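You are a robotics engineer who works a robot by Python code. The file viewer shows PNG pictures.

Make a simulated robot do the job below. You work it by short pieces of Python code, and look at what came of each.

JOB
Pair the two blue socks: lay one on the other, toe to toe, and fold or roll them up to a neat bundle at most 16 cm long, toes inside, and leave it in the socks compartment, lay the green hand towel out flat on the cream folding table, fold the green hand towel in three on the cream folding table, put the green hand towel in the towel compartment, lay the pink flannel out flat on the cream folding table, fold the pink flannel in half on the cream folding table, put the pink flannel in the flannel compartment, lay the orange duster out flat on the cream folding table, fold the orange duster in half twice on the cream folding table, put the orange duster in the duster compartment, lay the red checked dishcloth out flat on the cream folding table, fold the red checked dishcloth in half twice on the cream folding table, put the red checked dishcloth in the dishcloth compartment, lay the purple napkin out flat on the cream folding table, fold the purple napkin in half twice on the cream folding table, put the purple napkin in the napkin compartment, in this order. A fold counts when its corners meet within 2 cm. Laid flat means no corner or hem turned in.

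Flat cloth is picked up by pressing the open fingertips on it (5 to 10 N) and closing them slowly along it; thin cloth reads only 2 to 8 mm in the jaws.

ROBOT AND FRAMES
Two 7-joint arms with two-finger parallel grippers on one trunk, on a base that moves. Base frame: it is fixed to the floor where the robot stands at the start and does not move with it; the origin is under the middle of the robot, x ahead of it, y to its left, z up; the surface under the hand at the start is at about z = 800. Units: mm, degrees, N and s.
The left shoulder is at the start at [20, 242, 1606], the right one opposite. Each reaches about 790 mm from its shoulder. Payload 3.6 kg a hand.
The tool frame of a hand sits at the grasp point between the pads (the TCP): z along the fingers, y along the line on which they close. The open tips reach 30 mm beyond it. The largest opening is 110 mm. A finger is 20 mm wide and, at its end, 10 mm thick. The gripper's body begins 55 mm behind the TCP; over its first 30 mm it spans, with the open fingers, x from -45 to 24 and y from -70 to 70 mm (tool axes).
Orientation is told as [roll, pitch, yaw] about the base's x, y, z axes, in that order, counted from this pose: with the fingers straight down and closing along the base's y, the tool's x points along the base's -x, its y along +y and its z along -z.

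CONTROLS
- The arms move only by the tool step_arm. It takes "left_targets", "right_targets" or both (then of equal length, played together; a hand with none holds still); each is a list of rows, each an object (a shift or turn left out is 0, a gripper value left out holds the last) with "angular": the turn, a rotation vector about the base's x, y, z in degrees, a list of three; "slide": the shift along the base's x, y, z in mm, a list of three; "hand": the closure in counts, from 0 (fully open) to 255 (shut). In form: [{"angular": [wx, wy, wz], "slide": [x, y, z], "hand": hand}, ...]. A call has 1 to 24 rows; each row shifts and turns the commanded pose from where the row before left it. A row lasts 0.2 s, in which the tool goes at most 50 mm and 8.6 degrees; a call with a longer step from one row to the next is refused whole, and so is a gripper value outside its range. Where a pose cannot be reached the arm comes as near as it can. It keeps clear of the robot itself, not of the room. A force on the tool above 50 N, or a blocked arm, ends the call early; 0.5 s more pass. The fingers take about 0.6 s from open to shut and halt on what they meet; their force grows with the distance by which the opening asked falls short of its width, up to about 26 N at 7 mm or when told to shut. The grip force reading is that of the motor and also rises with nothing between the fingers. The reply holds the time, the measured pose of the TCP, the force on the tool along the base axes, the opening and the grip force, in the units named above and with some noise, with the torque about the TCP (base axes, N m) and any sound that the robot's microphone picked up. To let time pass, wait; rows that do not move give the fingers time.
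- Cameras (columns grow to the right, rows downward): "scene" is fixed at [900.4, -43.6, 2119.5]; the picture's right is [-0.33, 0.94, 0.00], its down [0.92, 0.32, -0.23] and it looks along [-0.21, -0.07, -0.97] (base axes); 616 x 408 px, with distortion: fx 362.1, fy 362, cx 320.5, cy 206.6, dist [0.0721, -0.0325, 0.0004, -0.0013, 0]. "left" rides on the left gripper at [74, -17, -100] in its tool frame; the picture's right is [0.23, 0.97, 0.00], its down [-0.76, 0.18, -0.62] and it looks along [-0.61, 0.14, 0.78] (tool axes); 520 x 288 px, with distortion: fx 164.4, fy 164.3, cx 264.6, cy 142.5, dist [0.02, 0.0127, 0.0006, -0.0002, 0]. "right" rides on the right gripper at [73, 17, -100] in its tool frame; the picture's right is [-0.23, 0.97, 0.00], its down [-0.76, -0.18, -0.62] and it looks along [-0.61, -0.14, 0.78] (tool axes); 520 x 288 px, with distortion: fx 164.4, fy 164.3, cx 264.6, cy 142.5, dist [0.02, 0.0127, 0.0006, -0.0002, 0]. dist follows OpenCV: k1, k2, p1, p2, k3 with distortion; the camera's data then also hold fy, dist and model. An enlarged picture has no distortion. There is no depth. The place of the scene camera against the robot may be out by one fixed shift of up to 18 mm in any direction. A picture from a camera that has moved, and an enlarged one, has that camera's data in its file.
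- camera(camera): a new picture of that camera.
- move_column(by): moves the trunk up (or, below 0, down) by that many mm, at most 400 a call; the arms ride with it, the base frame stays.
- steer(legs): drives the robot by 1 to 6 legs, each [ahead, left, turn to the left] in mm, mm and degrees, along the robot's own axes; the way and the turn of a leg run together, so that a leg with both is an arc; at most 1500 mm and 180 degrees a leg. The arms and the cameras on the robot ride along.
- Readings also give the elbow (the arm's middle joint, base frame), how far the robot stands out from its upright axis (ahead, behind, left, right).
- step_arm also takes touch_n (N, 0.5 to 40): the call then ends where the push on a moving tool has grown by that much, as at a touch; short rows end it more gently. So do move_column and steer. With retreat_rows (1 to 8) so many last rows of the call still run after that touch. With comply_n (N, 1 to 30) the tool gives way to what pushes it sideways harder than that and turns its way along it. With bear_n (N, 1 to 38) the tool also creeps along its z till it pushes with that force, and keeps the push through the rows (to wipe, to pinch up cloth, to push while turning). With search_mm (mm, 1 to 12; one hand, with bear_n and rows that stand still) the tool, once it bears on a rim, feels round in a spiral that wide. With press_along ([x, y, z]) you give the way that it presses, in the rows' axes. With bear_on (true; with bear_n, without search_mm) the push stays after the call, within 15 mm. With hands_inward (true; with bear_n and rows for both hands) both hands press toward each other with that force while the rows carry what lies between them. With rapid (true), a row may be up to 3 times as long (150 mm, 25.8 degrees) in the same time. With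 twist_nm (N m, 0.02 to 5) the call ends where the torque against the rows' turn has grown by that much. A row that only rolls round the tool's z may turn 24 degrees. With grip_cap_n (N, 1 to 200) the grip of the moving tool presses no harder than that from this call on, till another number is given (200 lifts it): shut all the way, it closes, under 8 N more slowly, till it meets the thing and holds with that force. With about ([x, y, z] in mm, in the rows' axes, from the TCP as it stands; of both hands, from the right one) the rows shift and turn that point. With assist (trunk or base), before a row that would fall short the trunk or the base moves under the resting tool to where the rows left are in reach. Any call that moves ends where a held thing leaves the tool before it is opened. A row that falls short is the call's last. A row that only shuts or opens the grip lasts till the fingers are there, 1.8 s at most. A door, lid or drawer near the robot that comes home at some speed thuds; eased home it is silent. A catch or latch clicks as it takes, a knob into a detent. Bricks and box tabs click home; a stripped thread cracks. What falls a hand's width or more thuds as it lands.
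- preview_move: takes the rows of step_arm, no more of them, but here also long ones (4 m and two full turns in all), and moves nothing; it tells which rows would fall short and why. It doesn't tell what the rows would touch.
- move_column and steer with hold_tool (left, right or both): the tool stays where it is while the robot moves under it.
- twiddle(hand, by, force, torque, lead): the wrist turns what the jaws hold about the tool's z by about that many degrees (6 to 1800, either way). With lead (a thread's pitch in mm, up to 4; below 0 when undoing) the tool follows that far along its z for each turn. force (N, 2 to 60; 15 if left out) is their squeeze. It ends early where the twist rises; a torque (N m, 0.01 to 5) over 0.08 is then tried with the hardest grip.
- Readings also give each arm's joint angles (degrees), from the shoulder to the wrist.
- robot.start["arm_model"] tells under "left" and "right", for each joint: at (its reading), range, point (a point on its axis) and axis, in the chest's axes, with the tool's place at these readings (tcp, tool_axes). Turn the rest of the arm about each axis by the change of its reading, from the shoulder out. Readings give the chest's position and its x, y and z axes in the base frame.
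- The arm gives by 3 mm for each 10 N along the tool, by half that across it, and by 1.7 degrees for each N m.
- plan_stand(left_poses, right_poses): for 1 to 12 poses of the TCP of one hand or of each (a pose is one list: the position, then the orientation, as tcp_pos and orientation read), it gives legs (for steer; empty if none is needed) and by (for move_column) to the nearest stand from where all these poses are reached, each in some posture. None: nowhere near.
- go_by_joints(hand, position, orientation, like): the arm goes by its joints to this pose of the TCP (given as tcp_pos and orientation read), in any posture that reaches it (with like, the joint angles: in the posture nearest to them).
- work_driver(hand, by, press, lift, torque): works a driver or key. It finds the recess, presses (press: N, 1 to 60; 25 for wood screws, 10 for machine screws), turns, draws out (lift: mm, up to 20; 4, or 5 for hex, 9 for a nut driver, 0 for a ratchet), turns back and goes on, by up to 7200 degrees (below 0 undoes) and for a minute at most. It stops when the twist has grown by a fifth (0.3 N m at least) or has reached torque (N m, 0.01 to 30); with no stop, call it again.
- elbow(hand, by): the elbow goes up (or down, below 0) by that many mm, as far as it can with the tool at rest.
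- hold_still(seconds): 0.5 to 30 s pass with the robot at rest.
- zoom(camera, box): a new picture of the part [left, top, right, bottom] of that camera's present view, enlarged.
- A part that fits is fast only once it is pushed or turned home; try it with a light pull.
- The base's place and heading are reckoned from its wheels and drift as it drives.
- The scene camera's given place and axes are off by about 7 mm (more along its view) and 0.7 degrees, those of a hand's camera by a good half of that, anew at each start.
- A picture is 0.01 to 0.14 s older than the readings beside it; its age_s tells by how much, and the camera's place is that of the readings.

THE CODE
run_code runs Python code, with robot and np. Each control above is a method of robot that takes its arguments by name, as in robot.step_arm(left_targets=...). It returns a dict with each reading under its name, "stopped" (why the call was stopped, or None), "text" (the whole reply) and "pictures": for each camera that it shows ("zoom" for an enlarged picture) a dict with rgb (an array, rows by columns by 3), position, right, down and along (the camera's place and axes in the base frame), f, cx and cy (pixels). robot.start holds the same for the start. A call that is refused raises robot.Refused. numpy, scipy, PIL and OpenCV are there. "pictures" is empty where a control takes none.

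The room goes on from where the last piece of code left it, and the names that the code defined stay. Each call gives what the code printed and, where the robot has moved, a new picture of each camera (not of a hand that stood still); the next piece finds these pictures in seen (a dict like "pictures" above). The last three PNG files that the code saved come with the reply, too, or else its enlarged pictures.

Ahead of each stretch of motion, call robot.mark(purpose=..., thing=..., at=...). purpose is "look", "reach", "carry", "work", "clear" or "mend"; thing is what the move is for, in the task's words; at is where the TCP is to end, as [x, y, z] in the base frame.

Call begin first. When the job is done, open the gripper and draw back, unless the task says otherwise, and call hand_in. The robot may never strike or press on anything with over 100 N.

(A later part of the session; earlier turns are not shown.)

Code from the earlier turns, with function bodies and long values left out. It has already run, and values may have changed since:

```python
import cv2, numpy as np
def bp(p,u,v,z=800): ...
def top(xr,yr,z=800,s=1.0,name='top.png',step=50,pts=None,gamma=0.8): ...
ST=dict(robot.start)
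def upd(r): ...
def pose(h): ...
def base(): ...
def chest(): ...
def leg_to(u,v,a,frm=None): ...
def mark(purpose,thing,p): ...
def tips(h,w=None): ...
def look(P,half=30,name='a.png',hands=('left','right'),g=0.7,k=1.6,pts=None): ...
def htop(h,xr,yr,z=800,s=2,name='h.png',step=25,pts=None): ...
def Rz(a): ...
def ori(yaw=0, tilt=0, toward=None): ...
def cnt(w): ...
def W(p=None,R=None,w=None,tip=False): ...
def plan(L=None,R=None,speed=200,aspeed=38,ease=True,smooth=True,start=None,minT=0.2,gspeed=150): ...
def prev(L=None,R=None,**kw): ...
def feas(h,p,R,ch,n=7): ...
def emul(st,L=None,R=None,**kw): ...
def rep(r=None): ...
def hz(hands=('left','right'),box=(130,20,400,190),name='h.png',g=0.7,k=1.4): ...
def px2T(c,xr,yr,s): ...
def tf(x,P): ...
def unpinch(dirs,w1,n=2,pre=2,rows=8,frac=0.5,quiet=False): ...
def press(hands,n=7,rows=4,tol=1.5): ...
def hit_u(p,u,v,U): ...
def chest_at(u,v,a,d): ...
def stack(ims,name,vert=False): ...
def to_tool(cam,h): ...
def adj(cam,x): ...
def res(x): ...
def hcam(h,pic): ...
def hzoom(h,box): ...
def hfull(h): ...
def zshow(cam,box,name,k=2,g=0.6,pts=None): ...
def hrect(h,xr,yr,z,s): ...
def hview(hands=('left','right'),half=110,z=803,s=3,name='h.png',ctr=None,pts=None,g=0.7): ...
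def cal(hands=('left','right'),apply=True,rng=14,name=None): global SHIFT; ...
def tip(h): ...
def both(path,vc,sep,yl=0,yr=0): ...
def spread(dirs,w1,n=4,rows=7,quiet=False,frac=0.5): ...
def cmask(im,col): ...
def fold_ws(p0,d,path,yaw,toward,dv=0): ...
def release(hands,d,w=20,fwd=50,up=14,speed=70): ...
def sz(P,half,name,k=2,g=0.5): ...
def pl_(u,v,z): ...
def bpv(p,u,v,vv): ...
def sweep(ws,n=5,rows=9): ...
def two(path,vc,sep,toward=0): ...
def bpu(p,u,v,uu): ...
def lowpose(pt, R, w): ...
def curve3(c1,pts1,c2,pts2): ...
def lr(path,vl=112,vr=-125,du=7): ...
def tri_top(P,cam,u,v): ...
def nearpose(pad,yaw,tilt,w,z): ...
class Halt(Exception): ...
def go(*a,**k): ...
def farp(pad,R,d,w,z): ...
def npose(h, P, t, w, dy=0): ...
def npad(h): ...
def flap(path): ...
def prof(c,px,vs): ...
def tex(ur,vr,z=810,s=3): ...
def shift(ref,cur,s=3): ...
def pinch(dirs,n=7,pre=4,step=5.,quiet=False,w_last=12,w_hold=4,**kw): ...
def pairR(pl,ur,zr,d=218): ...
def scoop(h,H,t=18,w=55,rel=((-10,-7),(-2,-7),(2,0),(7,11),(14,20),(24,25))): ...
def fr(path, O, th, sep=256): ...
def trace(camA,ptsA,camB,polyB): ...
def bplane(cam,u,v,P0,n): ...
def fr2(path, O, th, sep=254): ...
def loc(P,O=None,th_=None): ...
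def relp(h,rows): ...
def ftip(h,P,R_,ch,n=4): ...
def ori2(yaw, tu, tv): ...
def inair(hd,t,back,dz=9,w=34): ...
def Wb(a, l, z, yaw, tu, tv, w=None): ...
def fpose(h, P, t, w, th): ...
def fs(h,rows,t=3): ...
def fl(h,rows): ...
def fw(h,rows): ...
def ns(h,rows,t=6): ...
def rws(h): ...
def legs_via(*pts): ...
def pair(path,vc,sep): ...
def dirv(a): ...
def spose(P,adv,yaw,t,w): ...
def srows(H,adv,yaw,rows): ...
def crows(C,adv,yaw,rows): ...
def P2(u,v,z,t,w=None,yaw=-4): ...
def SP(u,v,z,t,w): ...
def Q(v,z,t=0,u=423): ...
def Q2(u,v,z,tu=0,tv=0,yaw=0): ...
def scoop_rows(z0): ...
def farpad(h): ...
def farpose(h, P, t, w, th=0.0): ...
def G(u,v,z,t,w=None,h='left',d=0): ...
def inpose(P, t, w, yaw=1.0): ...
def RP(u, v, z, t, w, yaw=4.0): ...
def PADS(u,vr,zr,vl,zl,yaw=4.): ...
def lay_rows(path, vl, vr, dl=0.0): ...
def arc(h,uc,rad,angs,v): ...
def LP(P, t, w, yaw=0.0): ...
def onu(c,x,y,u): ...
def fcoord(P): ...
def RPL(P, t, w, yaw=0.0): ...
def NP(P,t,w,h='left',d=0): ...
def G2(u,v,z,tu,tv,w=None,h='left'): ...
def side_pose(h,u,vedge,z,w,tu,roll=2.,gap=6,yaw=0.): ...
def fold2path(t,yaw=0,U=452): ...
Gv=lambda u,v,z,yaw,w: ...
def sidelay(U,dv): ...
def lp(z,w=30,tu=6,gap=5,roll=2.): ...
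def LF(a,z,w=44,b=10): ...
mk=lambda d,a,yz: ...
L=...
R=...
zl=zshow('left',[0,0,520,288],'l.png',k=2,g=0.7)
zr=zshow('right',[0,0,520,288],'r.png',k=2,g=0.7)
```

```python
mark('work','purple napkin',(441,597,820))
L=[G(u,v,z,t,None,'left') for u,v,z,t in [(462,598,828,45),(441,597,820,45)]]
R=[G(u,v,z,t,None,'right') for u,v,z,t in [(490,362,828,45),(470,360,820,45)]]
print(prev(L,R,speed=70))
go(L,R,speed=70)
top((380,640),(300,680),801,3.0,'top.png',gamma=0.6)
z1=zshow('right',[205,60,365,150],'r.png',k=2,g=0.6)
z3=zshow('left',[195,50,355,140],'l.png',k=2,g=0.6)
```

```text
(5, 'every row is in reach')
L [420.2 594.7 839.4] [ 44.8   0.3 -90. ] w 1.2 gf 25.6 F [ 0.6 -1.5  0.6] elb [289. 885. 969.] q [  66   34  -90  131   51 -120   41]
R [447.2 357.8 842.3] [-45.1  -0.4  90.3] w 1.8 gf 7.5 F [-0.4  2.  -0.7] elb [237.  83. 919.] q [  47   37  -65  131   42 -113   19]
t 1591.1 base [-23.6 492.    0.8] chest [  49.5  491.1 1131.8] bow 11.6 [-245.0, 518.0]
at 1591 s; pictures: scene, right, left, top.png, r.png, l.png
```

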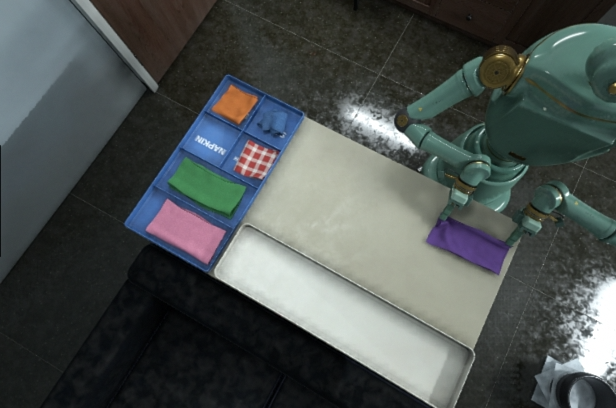

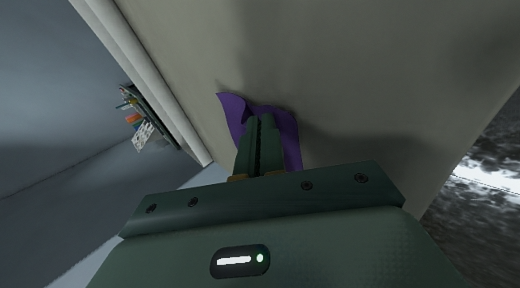

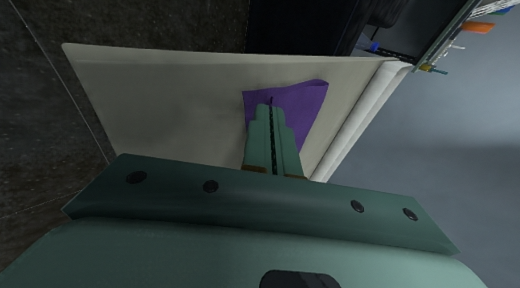

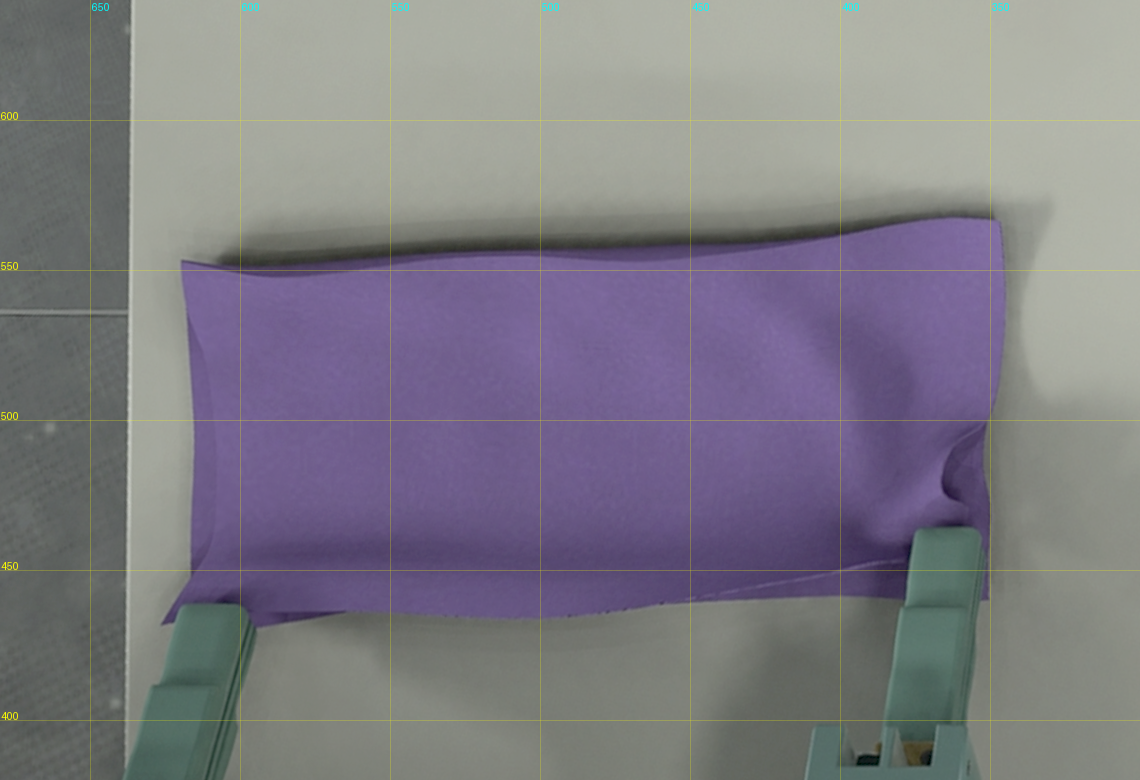

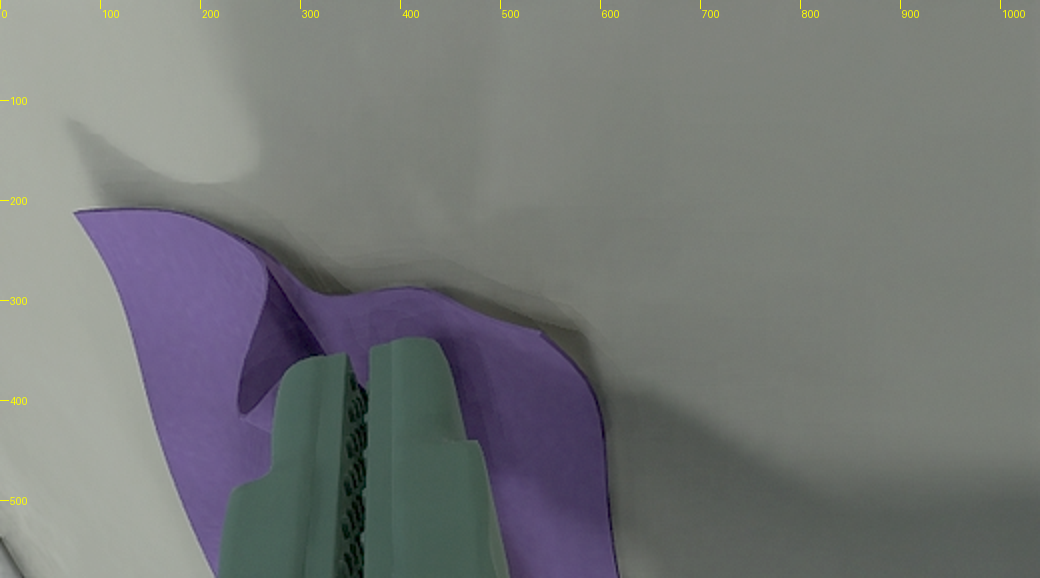

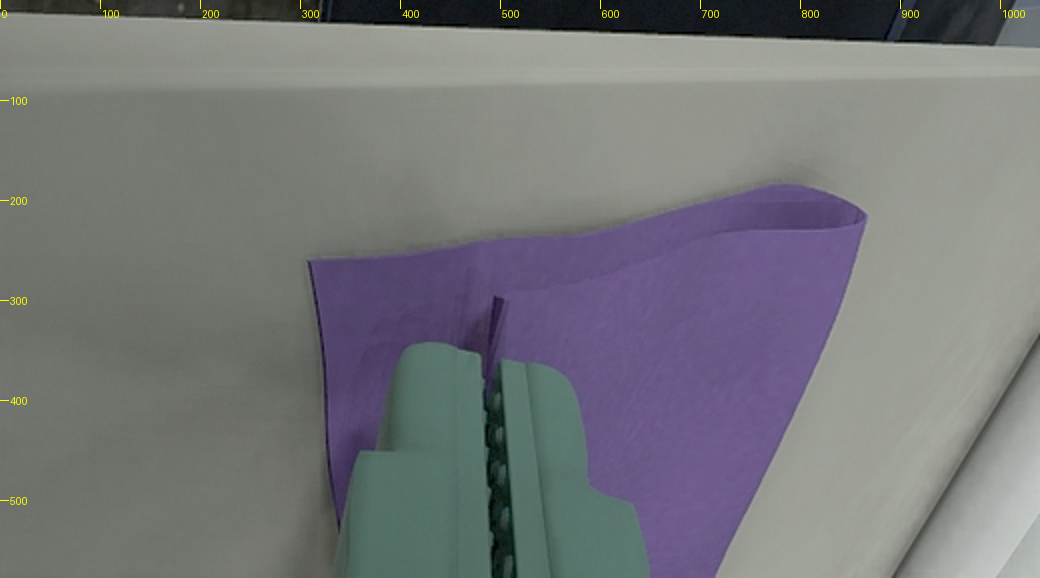

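```python
print('bottom L',bp(z3,309,261,801.5),'top L',bp(z3,495,298,818),bp(z3,495,298,822), 'tipL',tip('left'))
print('bottom R',bp(z1,540,332,805),bp(z1,585,332,801), 'tipR',tip('right'))
print(tri_top([432,626,801],z3,495,298))
z2=sz([480,375,810],12,'s.png',k=2,g=0.5)
z4=zshow('right',[225,85,315,135],'r.png',k=2,g=0.5)
```

```text
bottom L [424.2 614.3 801.5] top L [439.9 614.9 818. ] [434.7 617.5 822. ] tipL [441.4 594.9 818.1]
bottom R [450.  348.2 805. ] [445.7 349.5 801. ] tipR [468.5 358.1 821.1]
(array([438.2, 617.2, 820. ]), 1.3)
at 1591 s; pictures: s.png, r.png
```

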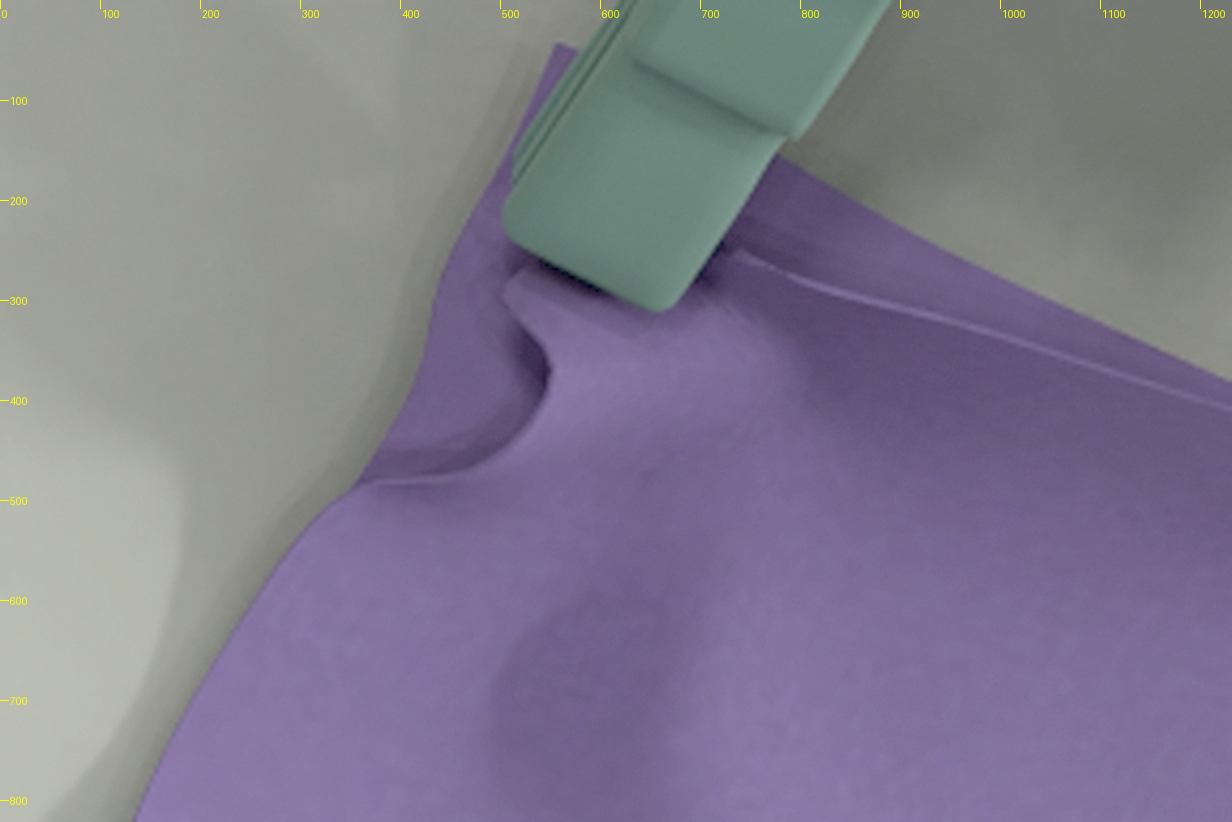

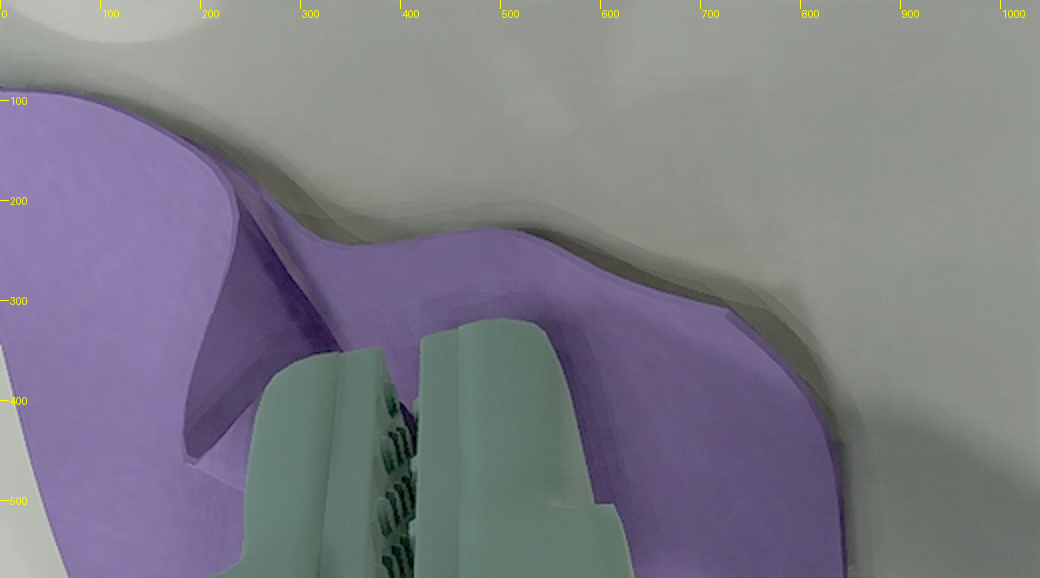

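```python
mark('work','purple napkin',(432,593,814))
P=np.array([432,593,814.])
L=[G(*P,45,None,'left')]
R=[G(464,358,819,45,None,'right')]
go(L,R,speed=40,quiet=True)
z3=zshow('left',[215,60,335,130],'l.png',k=2,g=0.6)
print(tip('left'),tip('right'),ST['right_grip_width'],ST['right_gripper_force'])
top((380,640),(300,680),801,3.0,'top.png',gamma=0.6);
```

```text
[432.7 594.2 814.6] [463.8 357.4 818.7] 1.8 7.5
at 1592 s; pictures: scene, right, left, l.png, top.png
```

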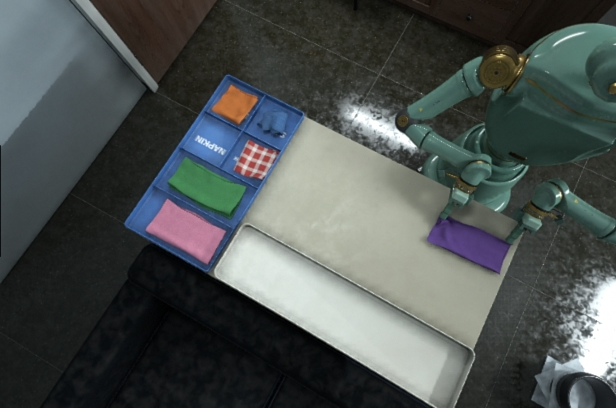

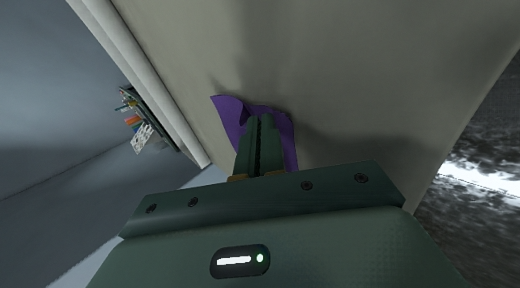

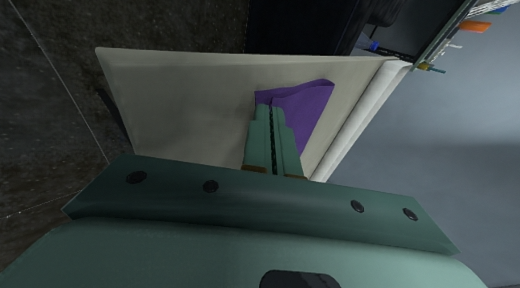

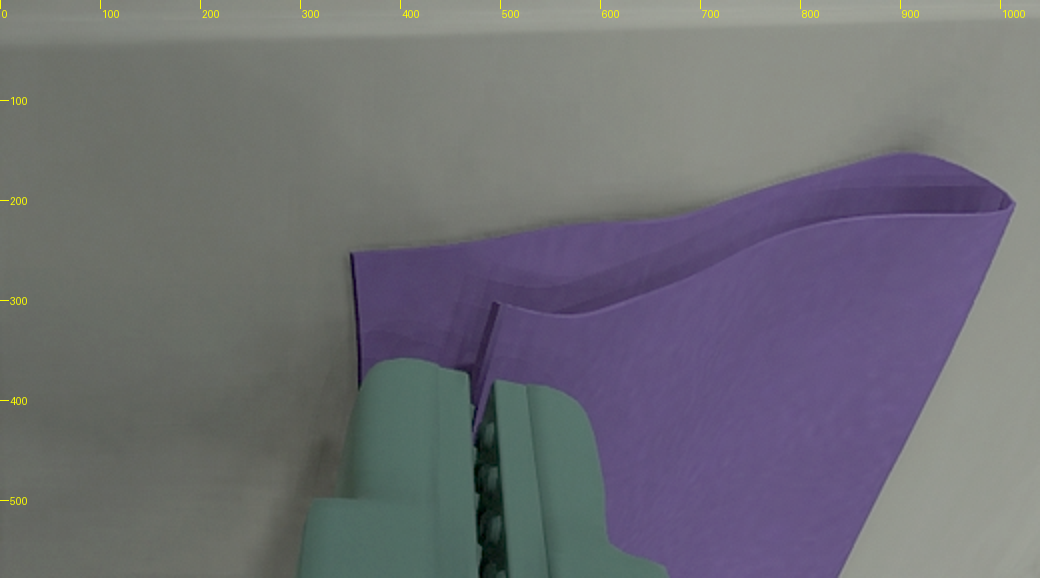

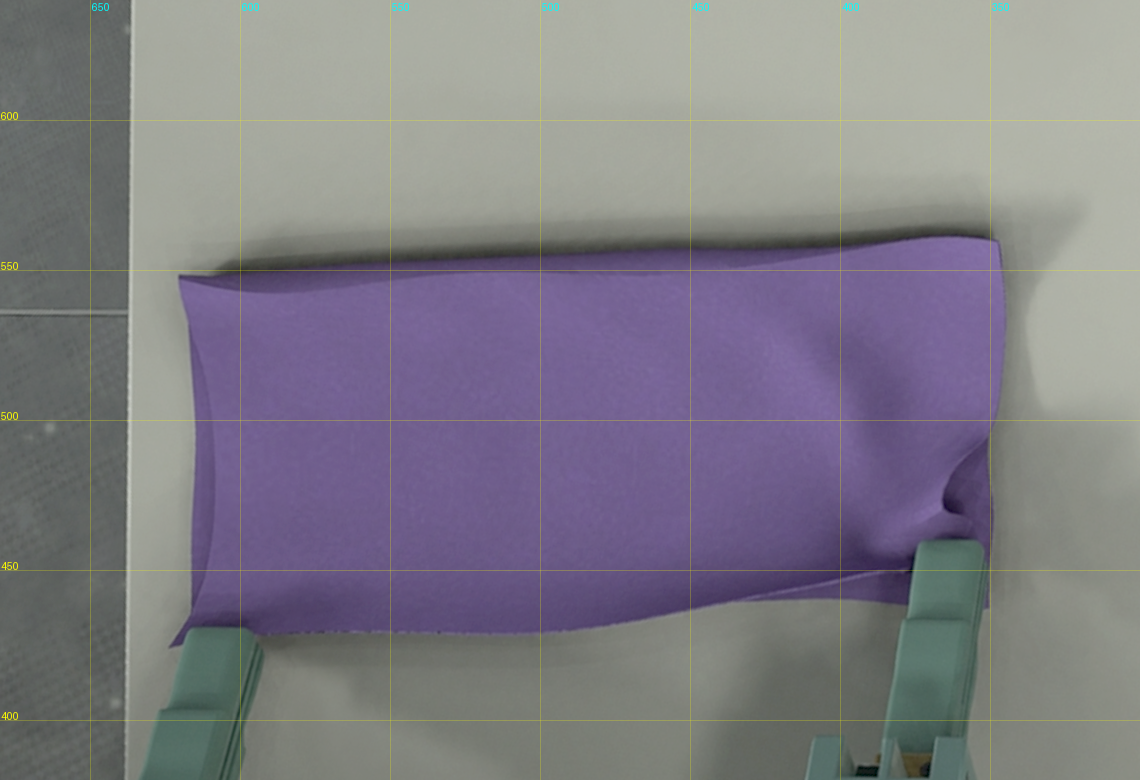

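```python
print('bottom L',bp(z3,351,254,801.5),'top L',tri_top([424,623.5,801],z3,497,303))
P=tip('left')
Lrel=[farpose('left',P+np.array([du,0,dz]),t,w) for du,dz,t,w in [(-2,1,39,8),(-3,4,28,20),(-3,10,18,34)]]
Lup=[G(440,585,862,10,30,'left'),G2(500,490,868,6,-10,16),G2(535,392,845,3,-18,8)]
print(prev(Lrel+Lup,None,speed=[40,40,60,150,200,150]))
print(prev([G2(535,392,803,3,-18,8)]))
```

```text
bottom L [424.2 614.5 801.5] top L (array([429.3, 616.5, 816.6]), 0.8)
(13, 'every row is in reach')
(8, 'every row is in reach')
at 1592 s; pictures: scene
```

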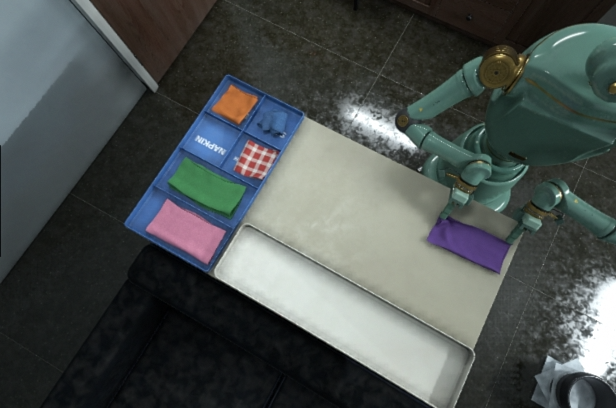

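```python
Lup=[G(440,585,862,10,30,'left'),G2(500,480,868,6,-6,16),G2(540,372,838,2,-7,6)]
print(prev(Lrel+Lup,None,speed=[40,40,60,150,200,150]))
mark('clear','purple napkin',(440,585,862))
go(Lrel+Lup[:1],None,speed=[40,40,60,120],quiet=True)
mark('reach','purple napkin',(540,372,838))
go(Lup[1:],None,speed=[200,160])
top((380,640),(300,680),801,3.0,'top.png',gamma=0.6)
z1=zshow('right',[190,40,365,150],'r.png',k=2,g=0.6)
```

```text
(14, 'every row is in reach')
L [539.6 374.4 864.3] [  2.   -6.8 -90.2] w 6.2 gf 0.2 F [-0.3 -0.2  0.1] elb [ 349.  618. 1050.] q [  84  -17  -70   44   96 -106   -1]
R [443.2 357.2 840. ] [-44.8   0.3  89.7] w 1.8 gf 8.3 F [ 0.8 -0.7 -0.9] elb [232.  84. 917.] q [  46   37  -66  131   42 -115   20]
t 1596.3 base [-23.6 492.    0.8] chest [  49.6  490.9 1131.8] bow 11.6 [-245.0, 518.0]
at 1596 s; pictures: scene, left, top.png, r.png
```

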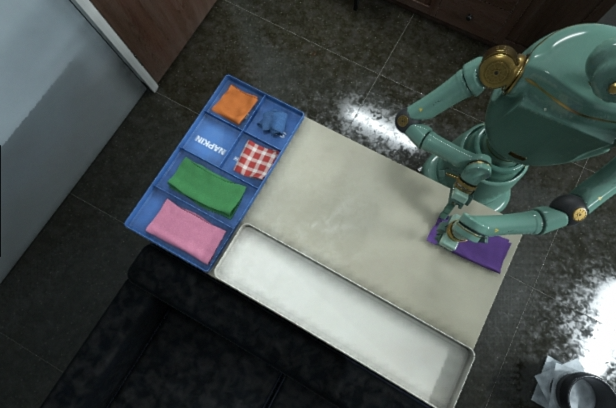

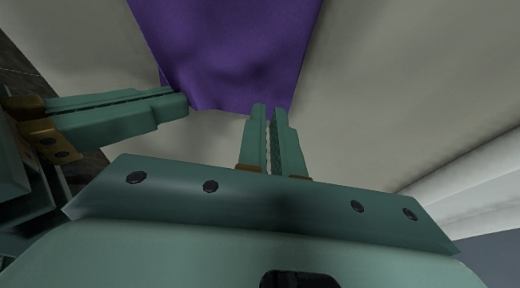

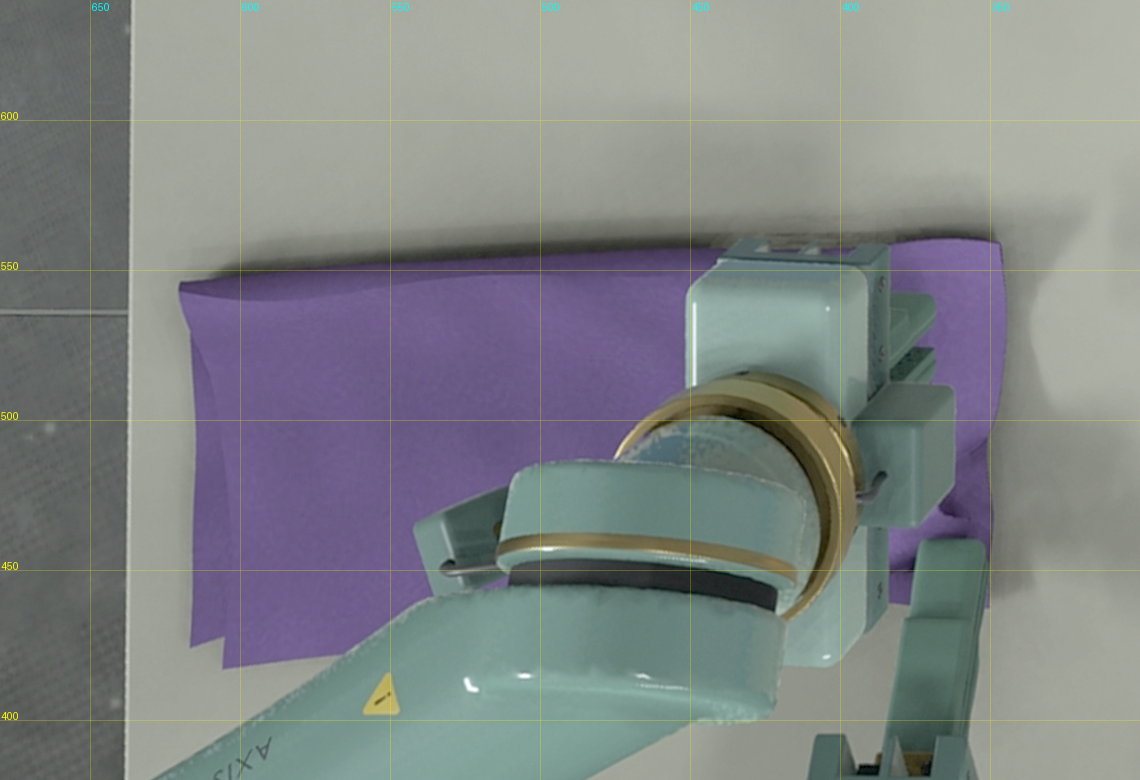

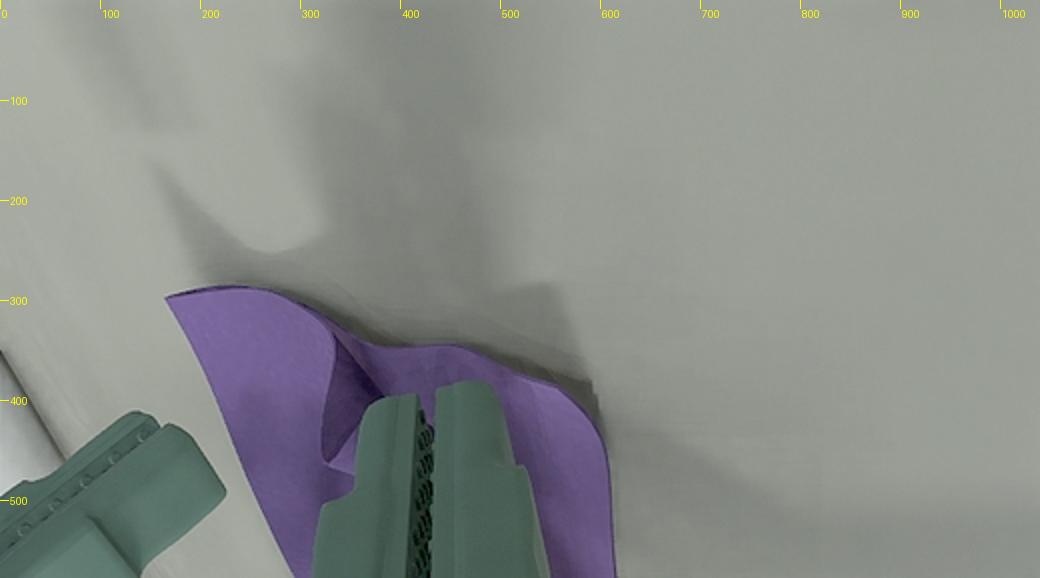

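```python
mark('work','purple napkin',(541,368,803))
go([G2(541,368,807,2,-5,6)],None,speed=70,quiet=True)
r=upd(robot.step_arm(left_targets=[{'slide':[0,0,0]}]*5,bear_n=5,bear_on=True));rep(r)
print(tip('left'))
z1=zshow('right',[190,40,365,150],'r.png',k=2,g=0.6)
z3=zshow('left',[120,30,320,150],'l.png',k=2,g=0.6)
```

```text
L [539.1 369.2 832.6] [  2.   -5.2 -89.9] w 6.3 gf 0.3 F [-0.2  1.7  5.6] elb [ 337.  599. 1043.] q [  82  -21  -71   35   91 -100   -7]
R [442.7 357.3 840.4] [-44.8   0.3  89.7] w 1.8 gf 7.8 F [-0.2 -0.2 -0.2] elb [232.  84. 917.] q [  46   37  -66  131   42 -115   20]
t 1598.7 base [-23.6 492.    0.8] chest [  49.1  490.3 1131.7] bow 11.6 [-245.0, 518.0]
[540.1 366.5 802.7]
at 1599 s; pictures: scene, left, r.png, l.png
```

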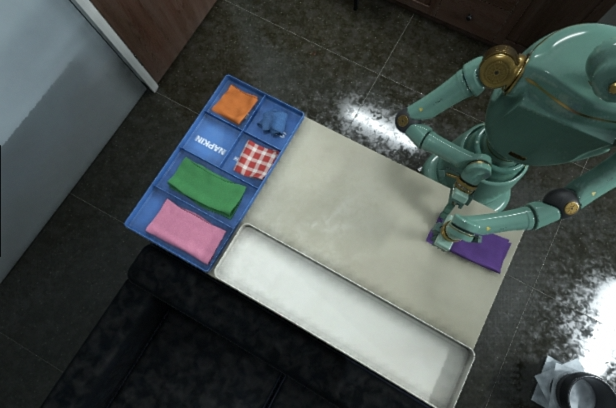

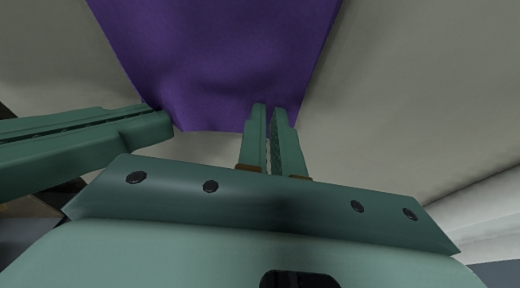

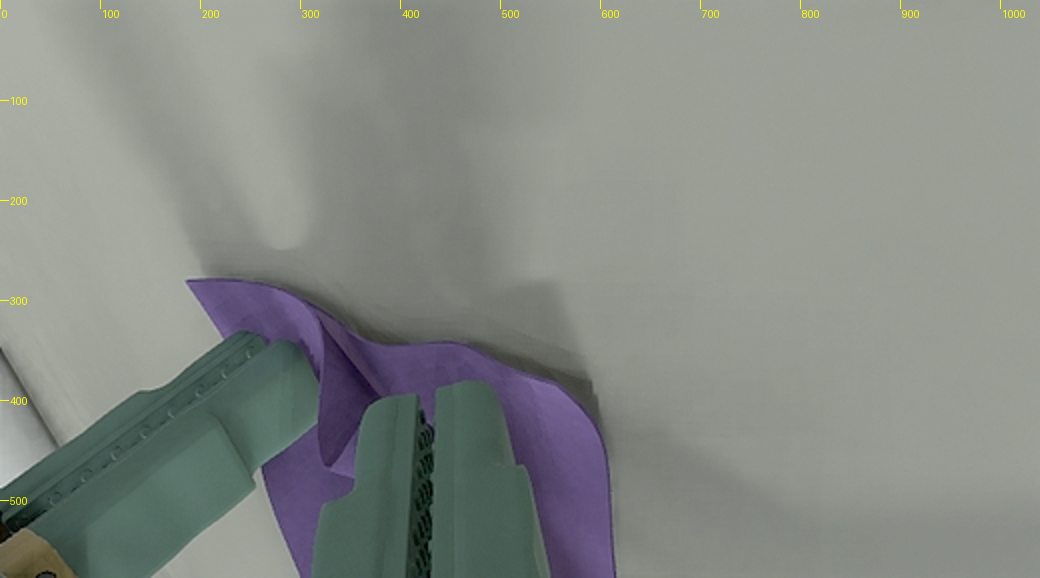

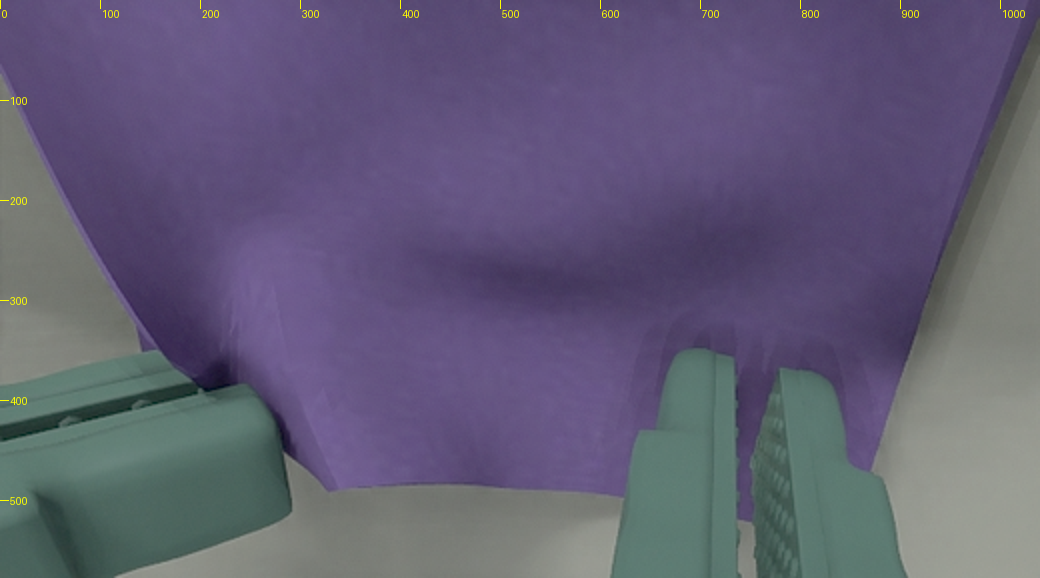

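```python
mark('work','purple napkin',(449,353,816))
go(None,[G(449,353,816,45,None,'right')],speed=20)
z1=zshow('right',[205,60,345,140],'r.png',k=2,g=0.6)
z3=zshow('left',[100,30,320,160],'l.png',k=2,g=0.6)
z2=sz([470,375,810],14,'s.png',k=2,g=0.5)
```

```text
L [539.1 369.  832.7] [  1.9  -5.2 -89.9] w 6.5 gf 0.5 F [-2.4 -0.3  3.6] elb [ 337.  599. 1043.] q [  82  -21  -71   35   91 -101   -7]
R [427.8 353.2 835.1] [-45.4  -0.1  90.1] w 2.3 gf 7.9 F [ 1.8  0.5 -0.4] elb [225.  78. 912.] q [  44   38  -67  133   40 -115   20]
t 1600.0 base [-23.6 492.    0.8] chest [  49.5  490.2 1131.5] bow 11.6 [-245.0, 518.0]
at 1600 s; pictures: scene, right, r.png, l.png, s.png
```

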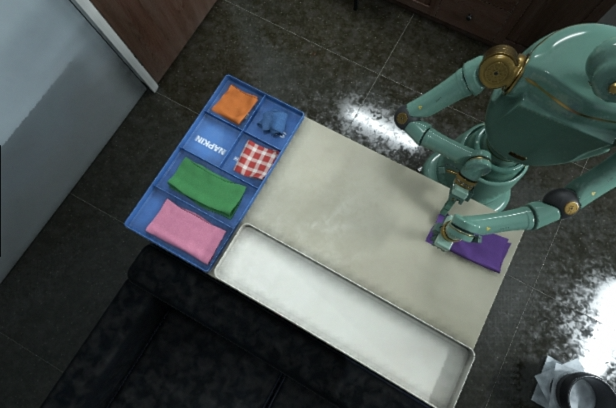

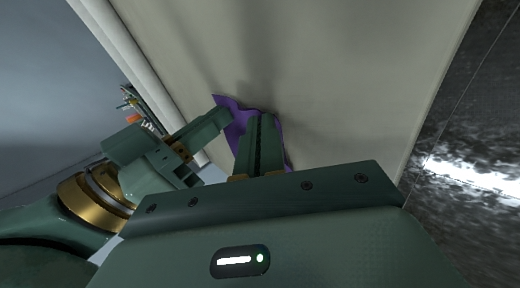

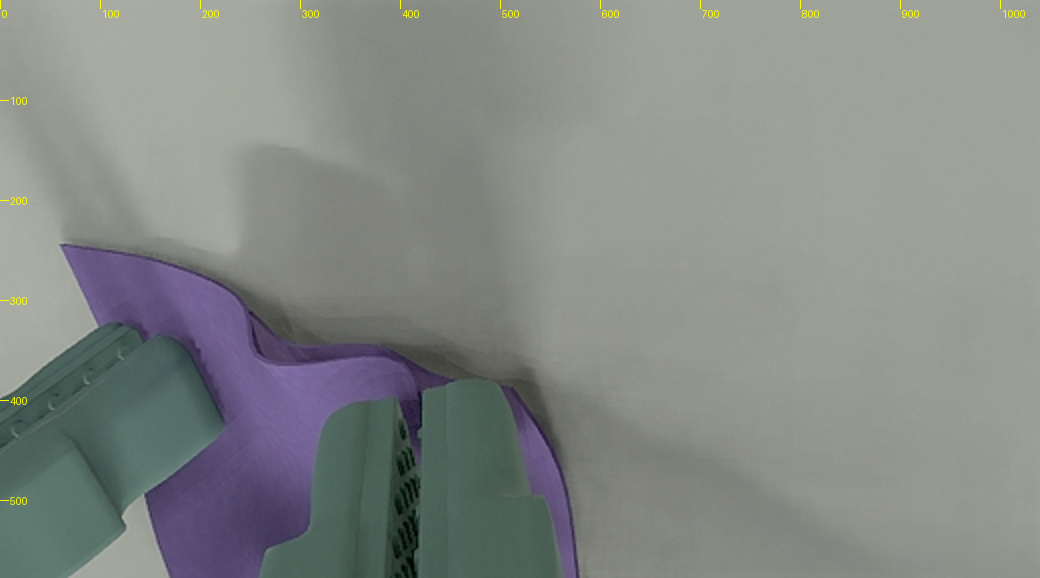

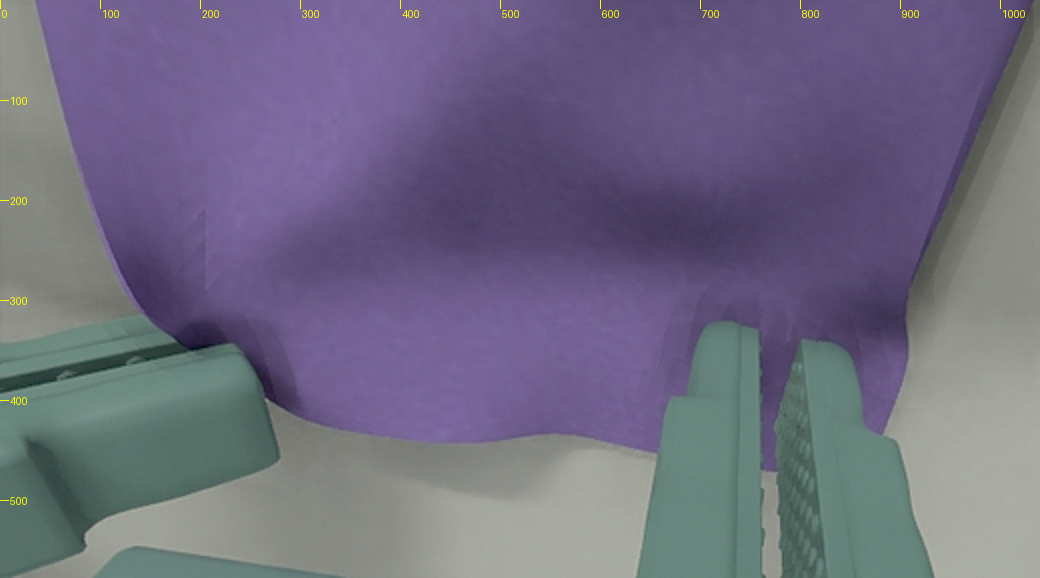

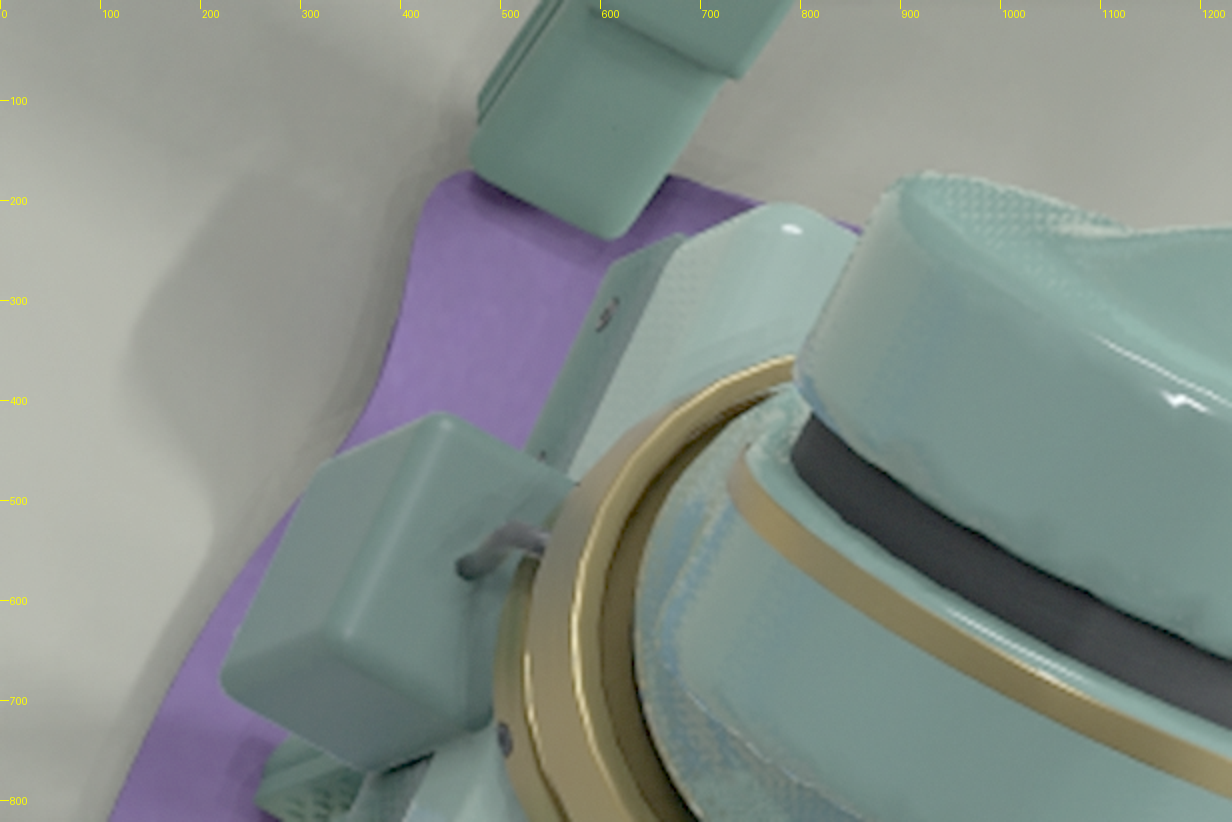

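```python
print('bottom R',bp(z1,512,388,805),tip('right'))
P=tip('right')
Rrel=[farpose('right',P+np.array([du,0,dz]),t,w) for du,dz,t,w in [(-1,1,40,8),(-3,4,30,20),(-6,10,22,32)]]
Rup=[G(425,335,865,14,32,'right')]
print(prev(None,Rrel+Rup,speed=[40,40,60,120]))
mark('clear','purple napkin',(425,335,865))
go(None,Rrel+Rup,speed=[40,40,60,120])
z1=zshow('right',[120,60,320,180],'r.png',k=2,g=0.6)
z3=zshow('left',[100,30,320,160],'l.png',k=2,g=0.6)
top((380,640),(300,680),801,3.0,'top.png',gamma=0.6);
```

```text
bottom R [443.8 346.  805. ] [449.2 353.3 814. ]
(7, 'every row is in reach')
L [539.  369.2 832.6] [  2.   -5.3 -90. ] w 6.5 gf 0.1 F [-0.3 -1.   5.7] elb [ 334.  600. 1041.] q [  82  -21  -71   35   91 -101   -7]
R [418.1 335.4 895. ] [-14.1   0.2  90.1] w 32.0 gf 0.0 F [0.3 0.1 0. ] elb [290.  79. 983.] q [  64   38  -58  128  109 -140   37]
t 1602.2 base [-23.6 492.    0.8] chest [  49.3  490.2 1131.6] bow 11.6 [-245.0, 518.0]
at 1602 s; pictures: scene, right, r.png, l.png, top.png
```

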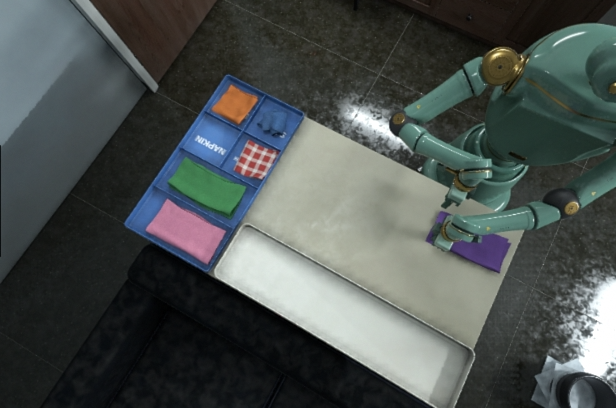

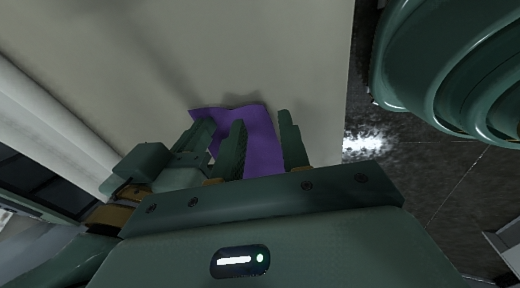

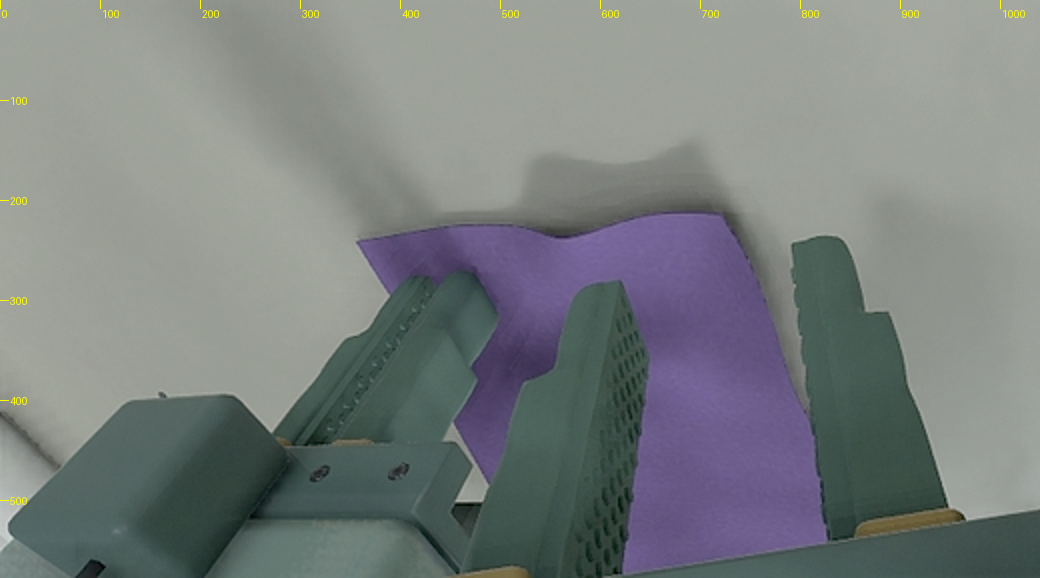

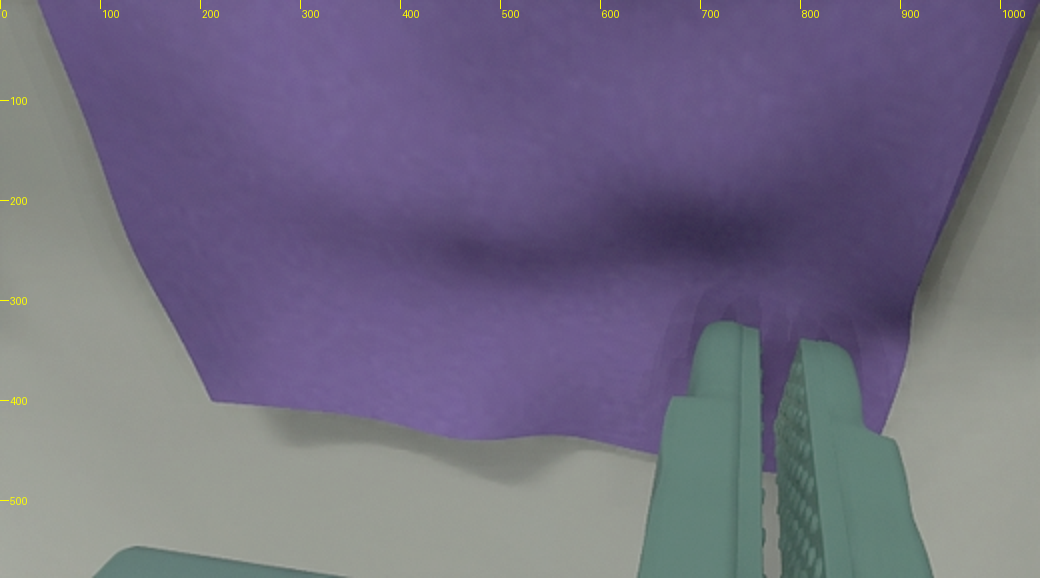

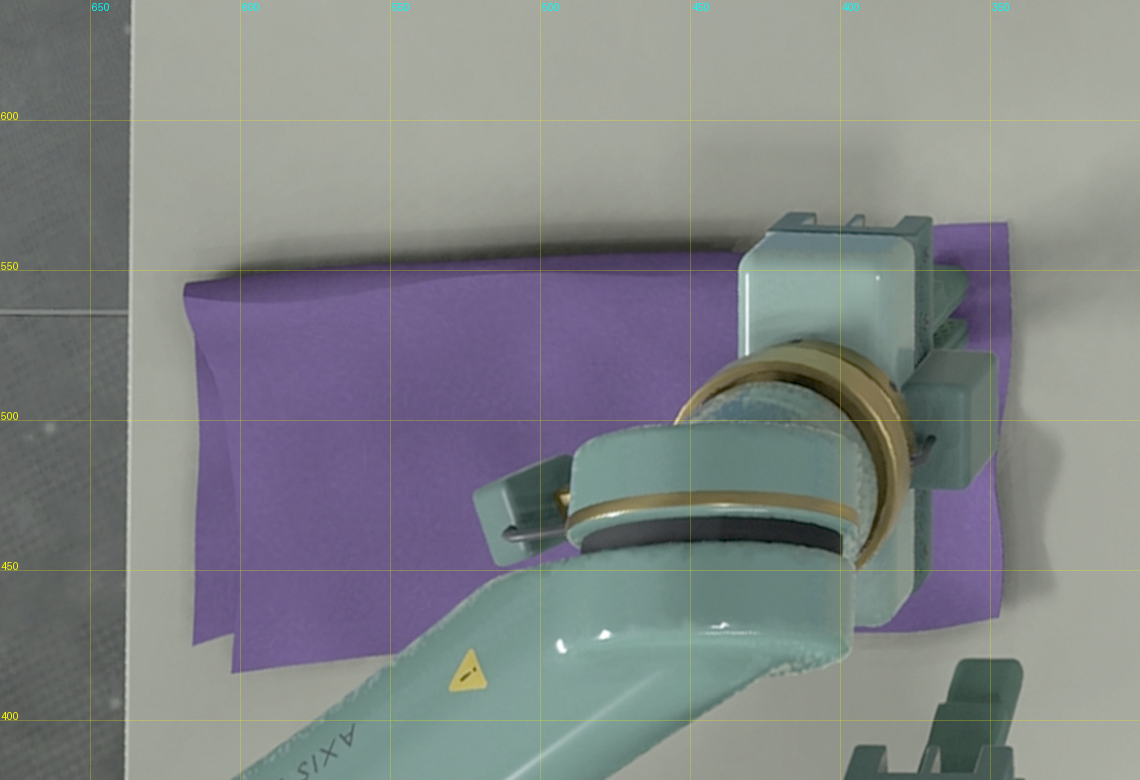

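```python
L=[G2(540,369,835,2,-5,6),G2(500,470,862,10,-2,4),G(440,560,850,20,2,'left')]
R=[G(425,335,865,14,32,'right'),G(440,345,858,12,30,'right'),G(468,359,828,5,28,'right')]
print(prev(L,R,speed=[100,200,160]))
mark('reach','purple napkin',(440,560,850))
go(L,R,speed=[100,200,160])
top((380,640),(300,680),801,3.0,'top.png',gamma=0.6)
z3=zshow('left',[100,30,360,170],'l.png',k=2,g=0.6)
z1=zshow('right',[170,50,370,170],'r.png',k=2,g=0.6)
```

```text
(9, 'every row is in reach')
L [430.7 560.  875.9] [ 20.1  -0.1 -90.1] w 0.0 gf 20.2 F [-0.4 -0.3 -0.3] elb [ 333.  847. 1022.] q [  78   26  -80  120   93 -122   38]
R [463.4 360.3 858.4] [-4.5  0.2 90. ] w 28.0 gf 0.0 F [-0.6 -0.2 -0.4] elb [304. 125. 962.] q [  62   29  -56  108  108 -139   25]
t 1604.6 base [-23.6 492.    0.8] chest [  49.6  490.3 1132. ] bow 11.6 [-245.0, 518.0]
at 1605 s; pictures: scene, right, left, top.png, l.png, r.png
```

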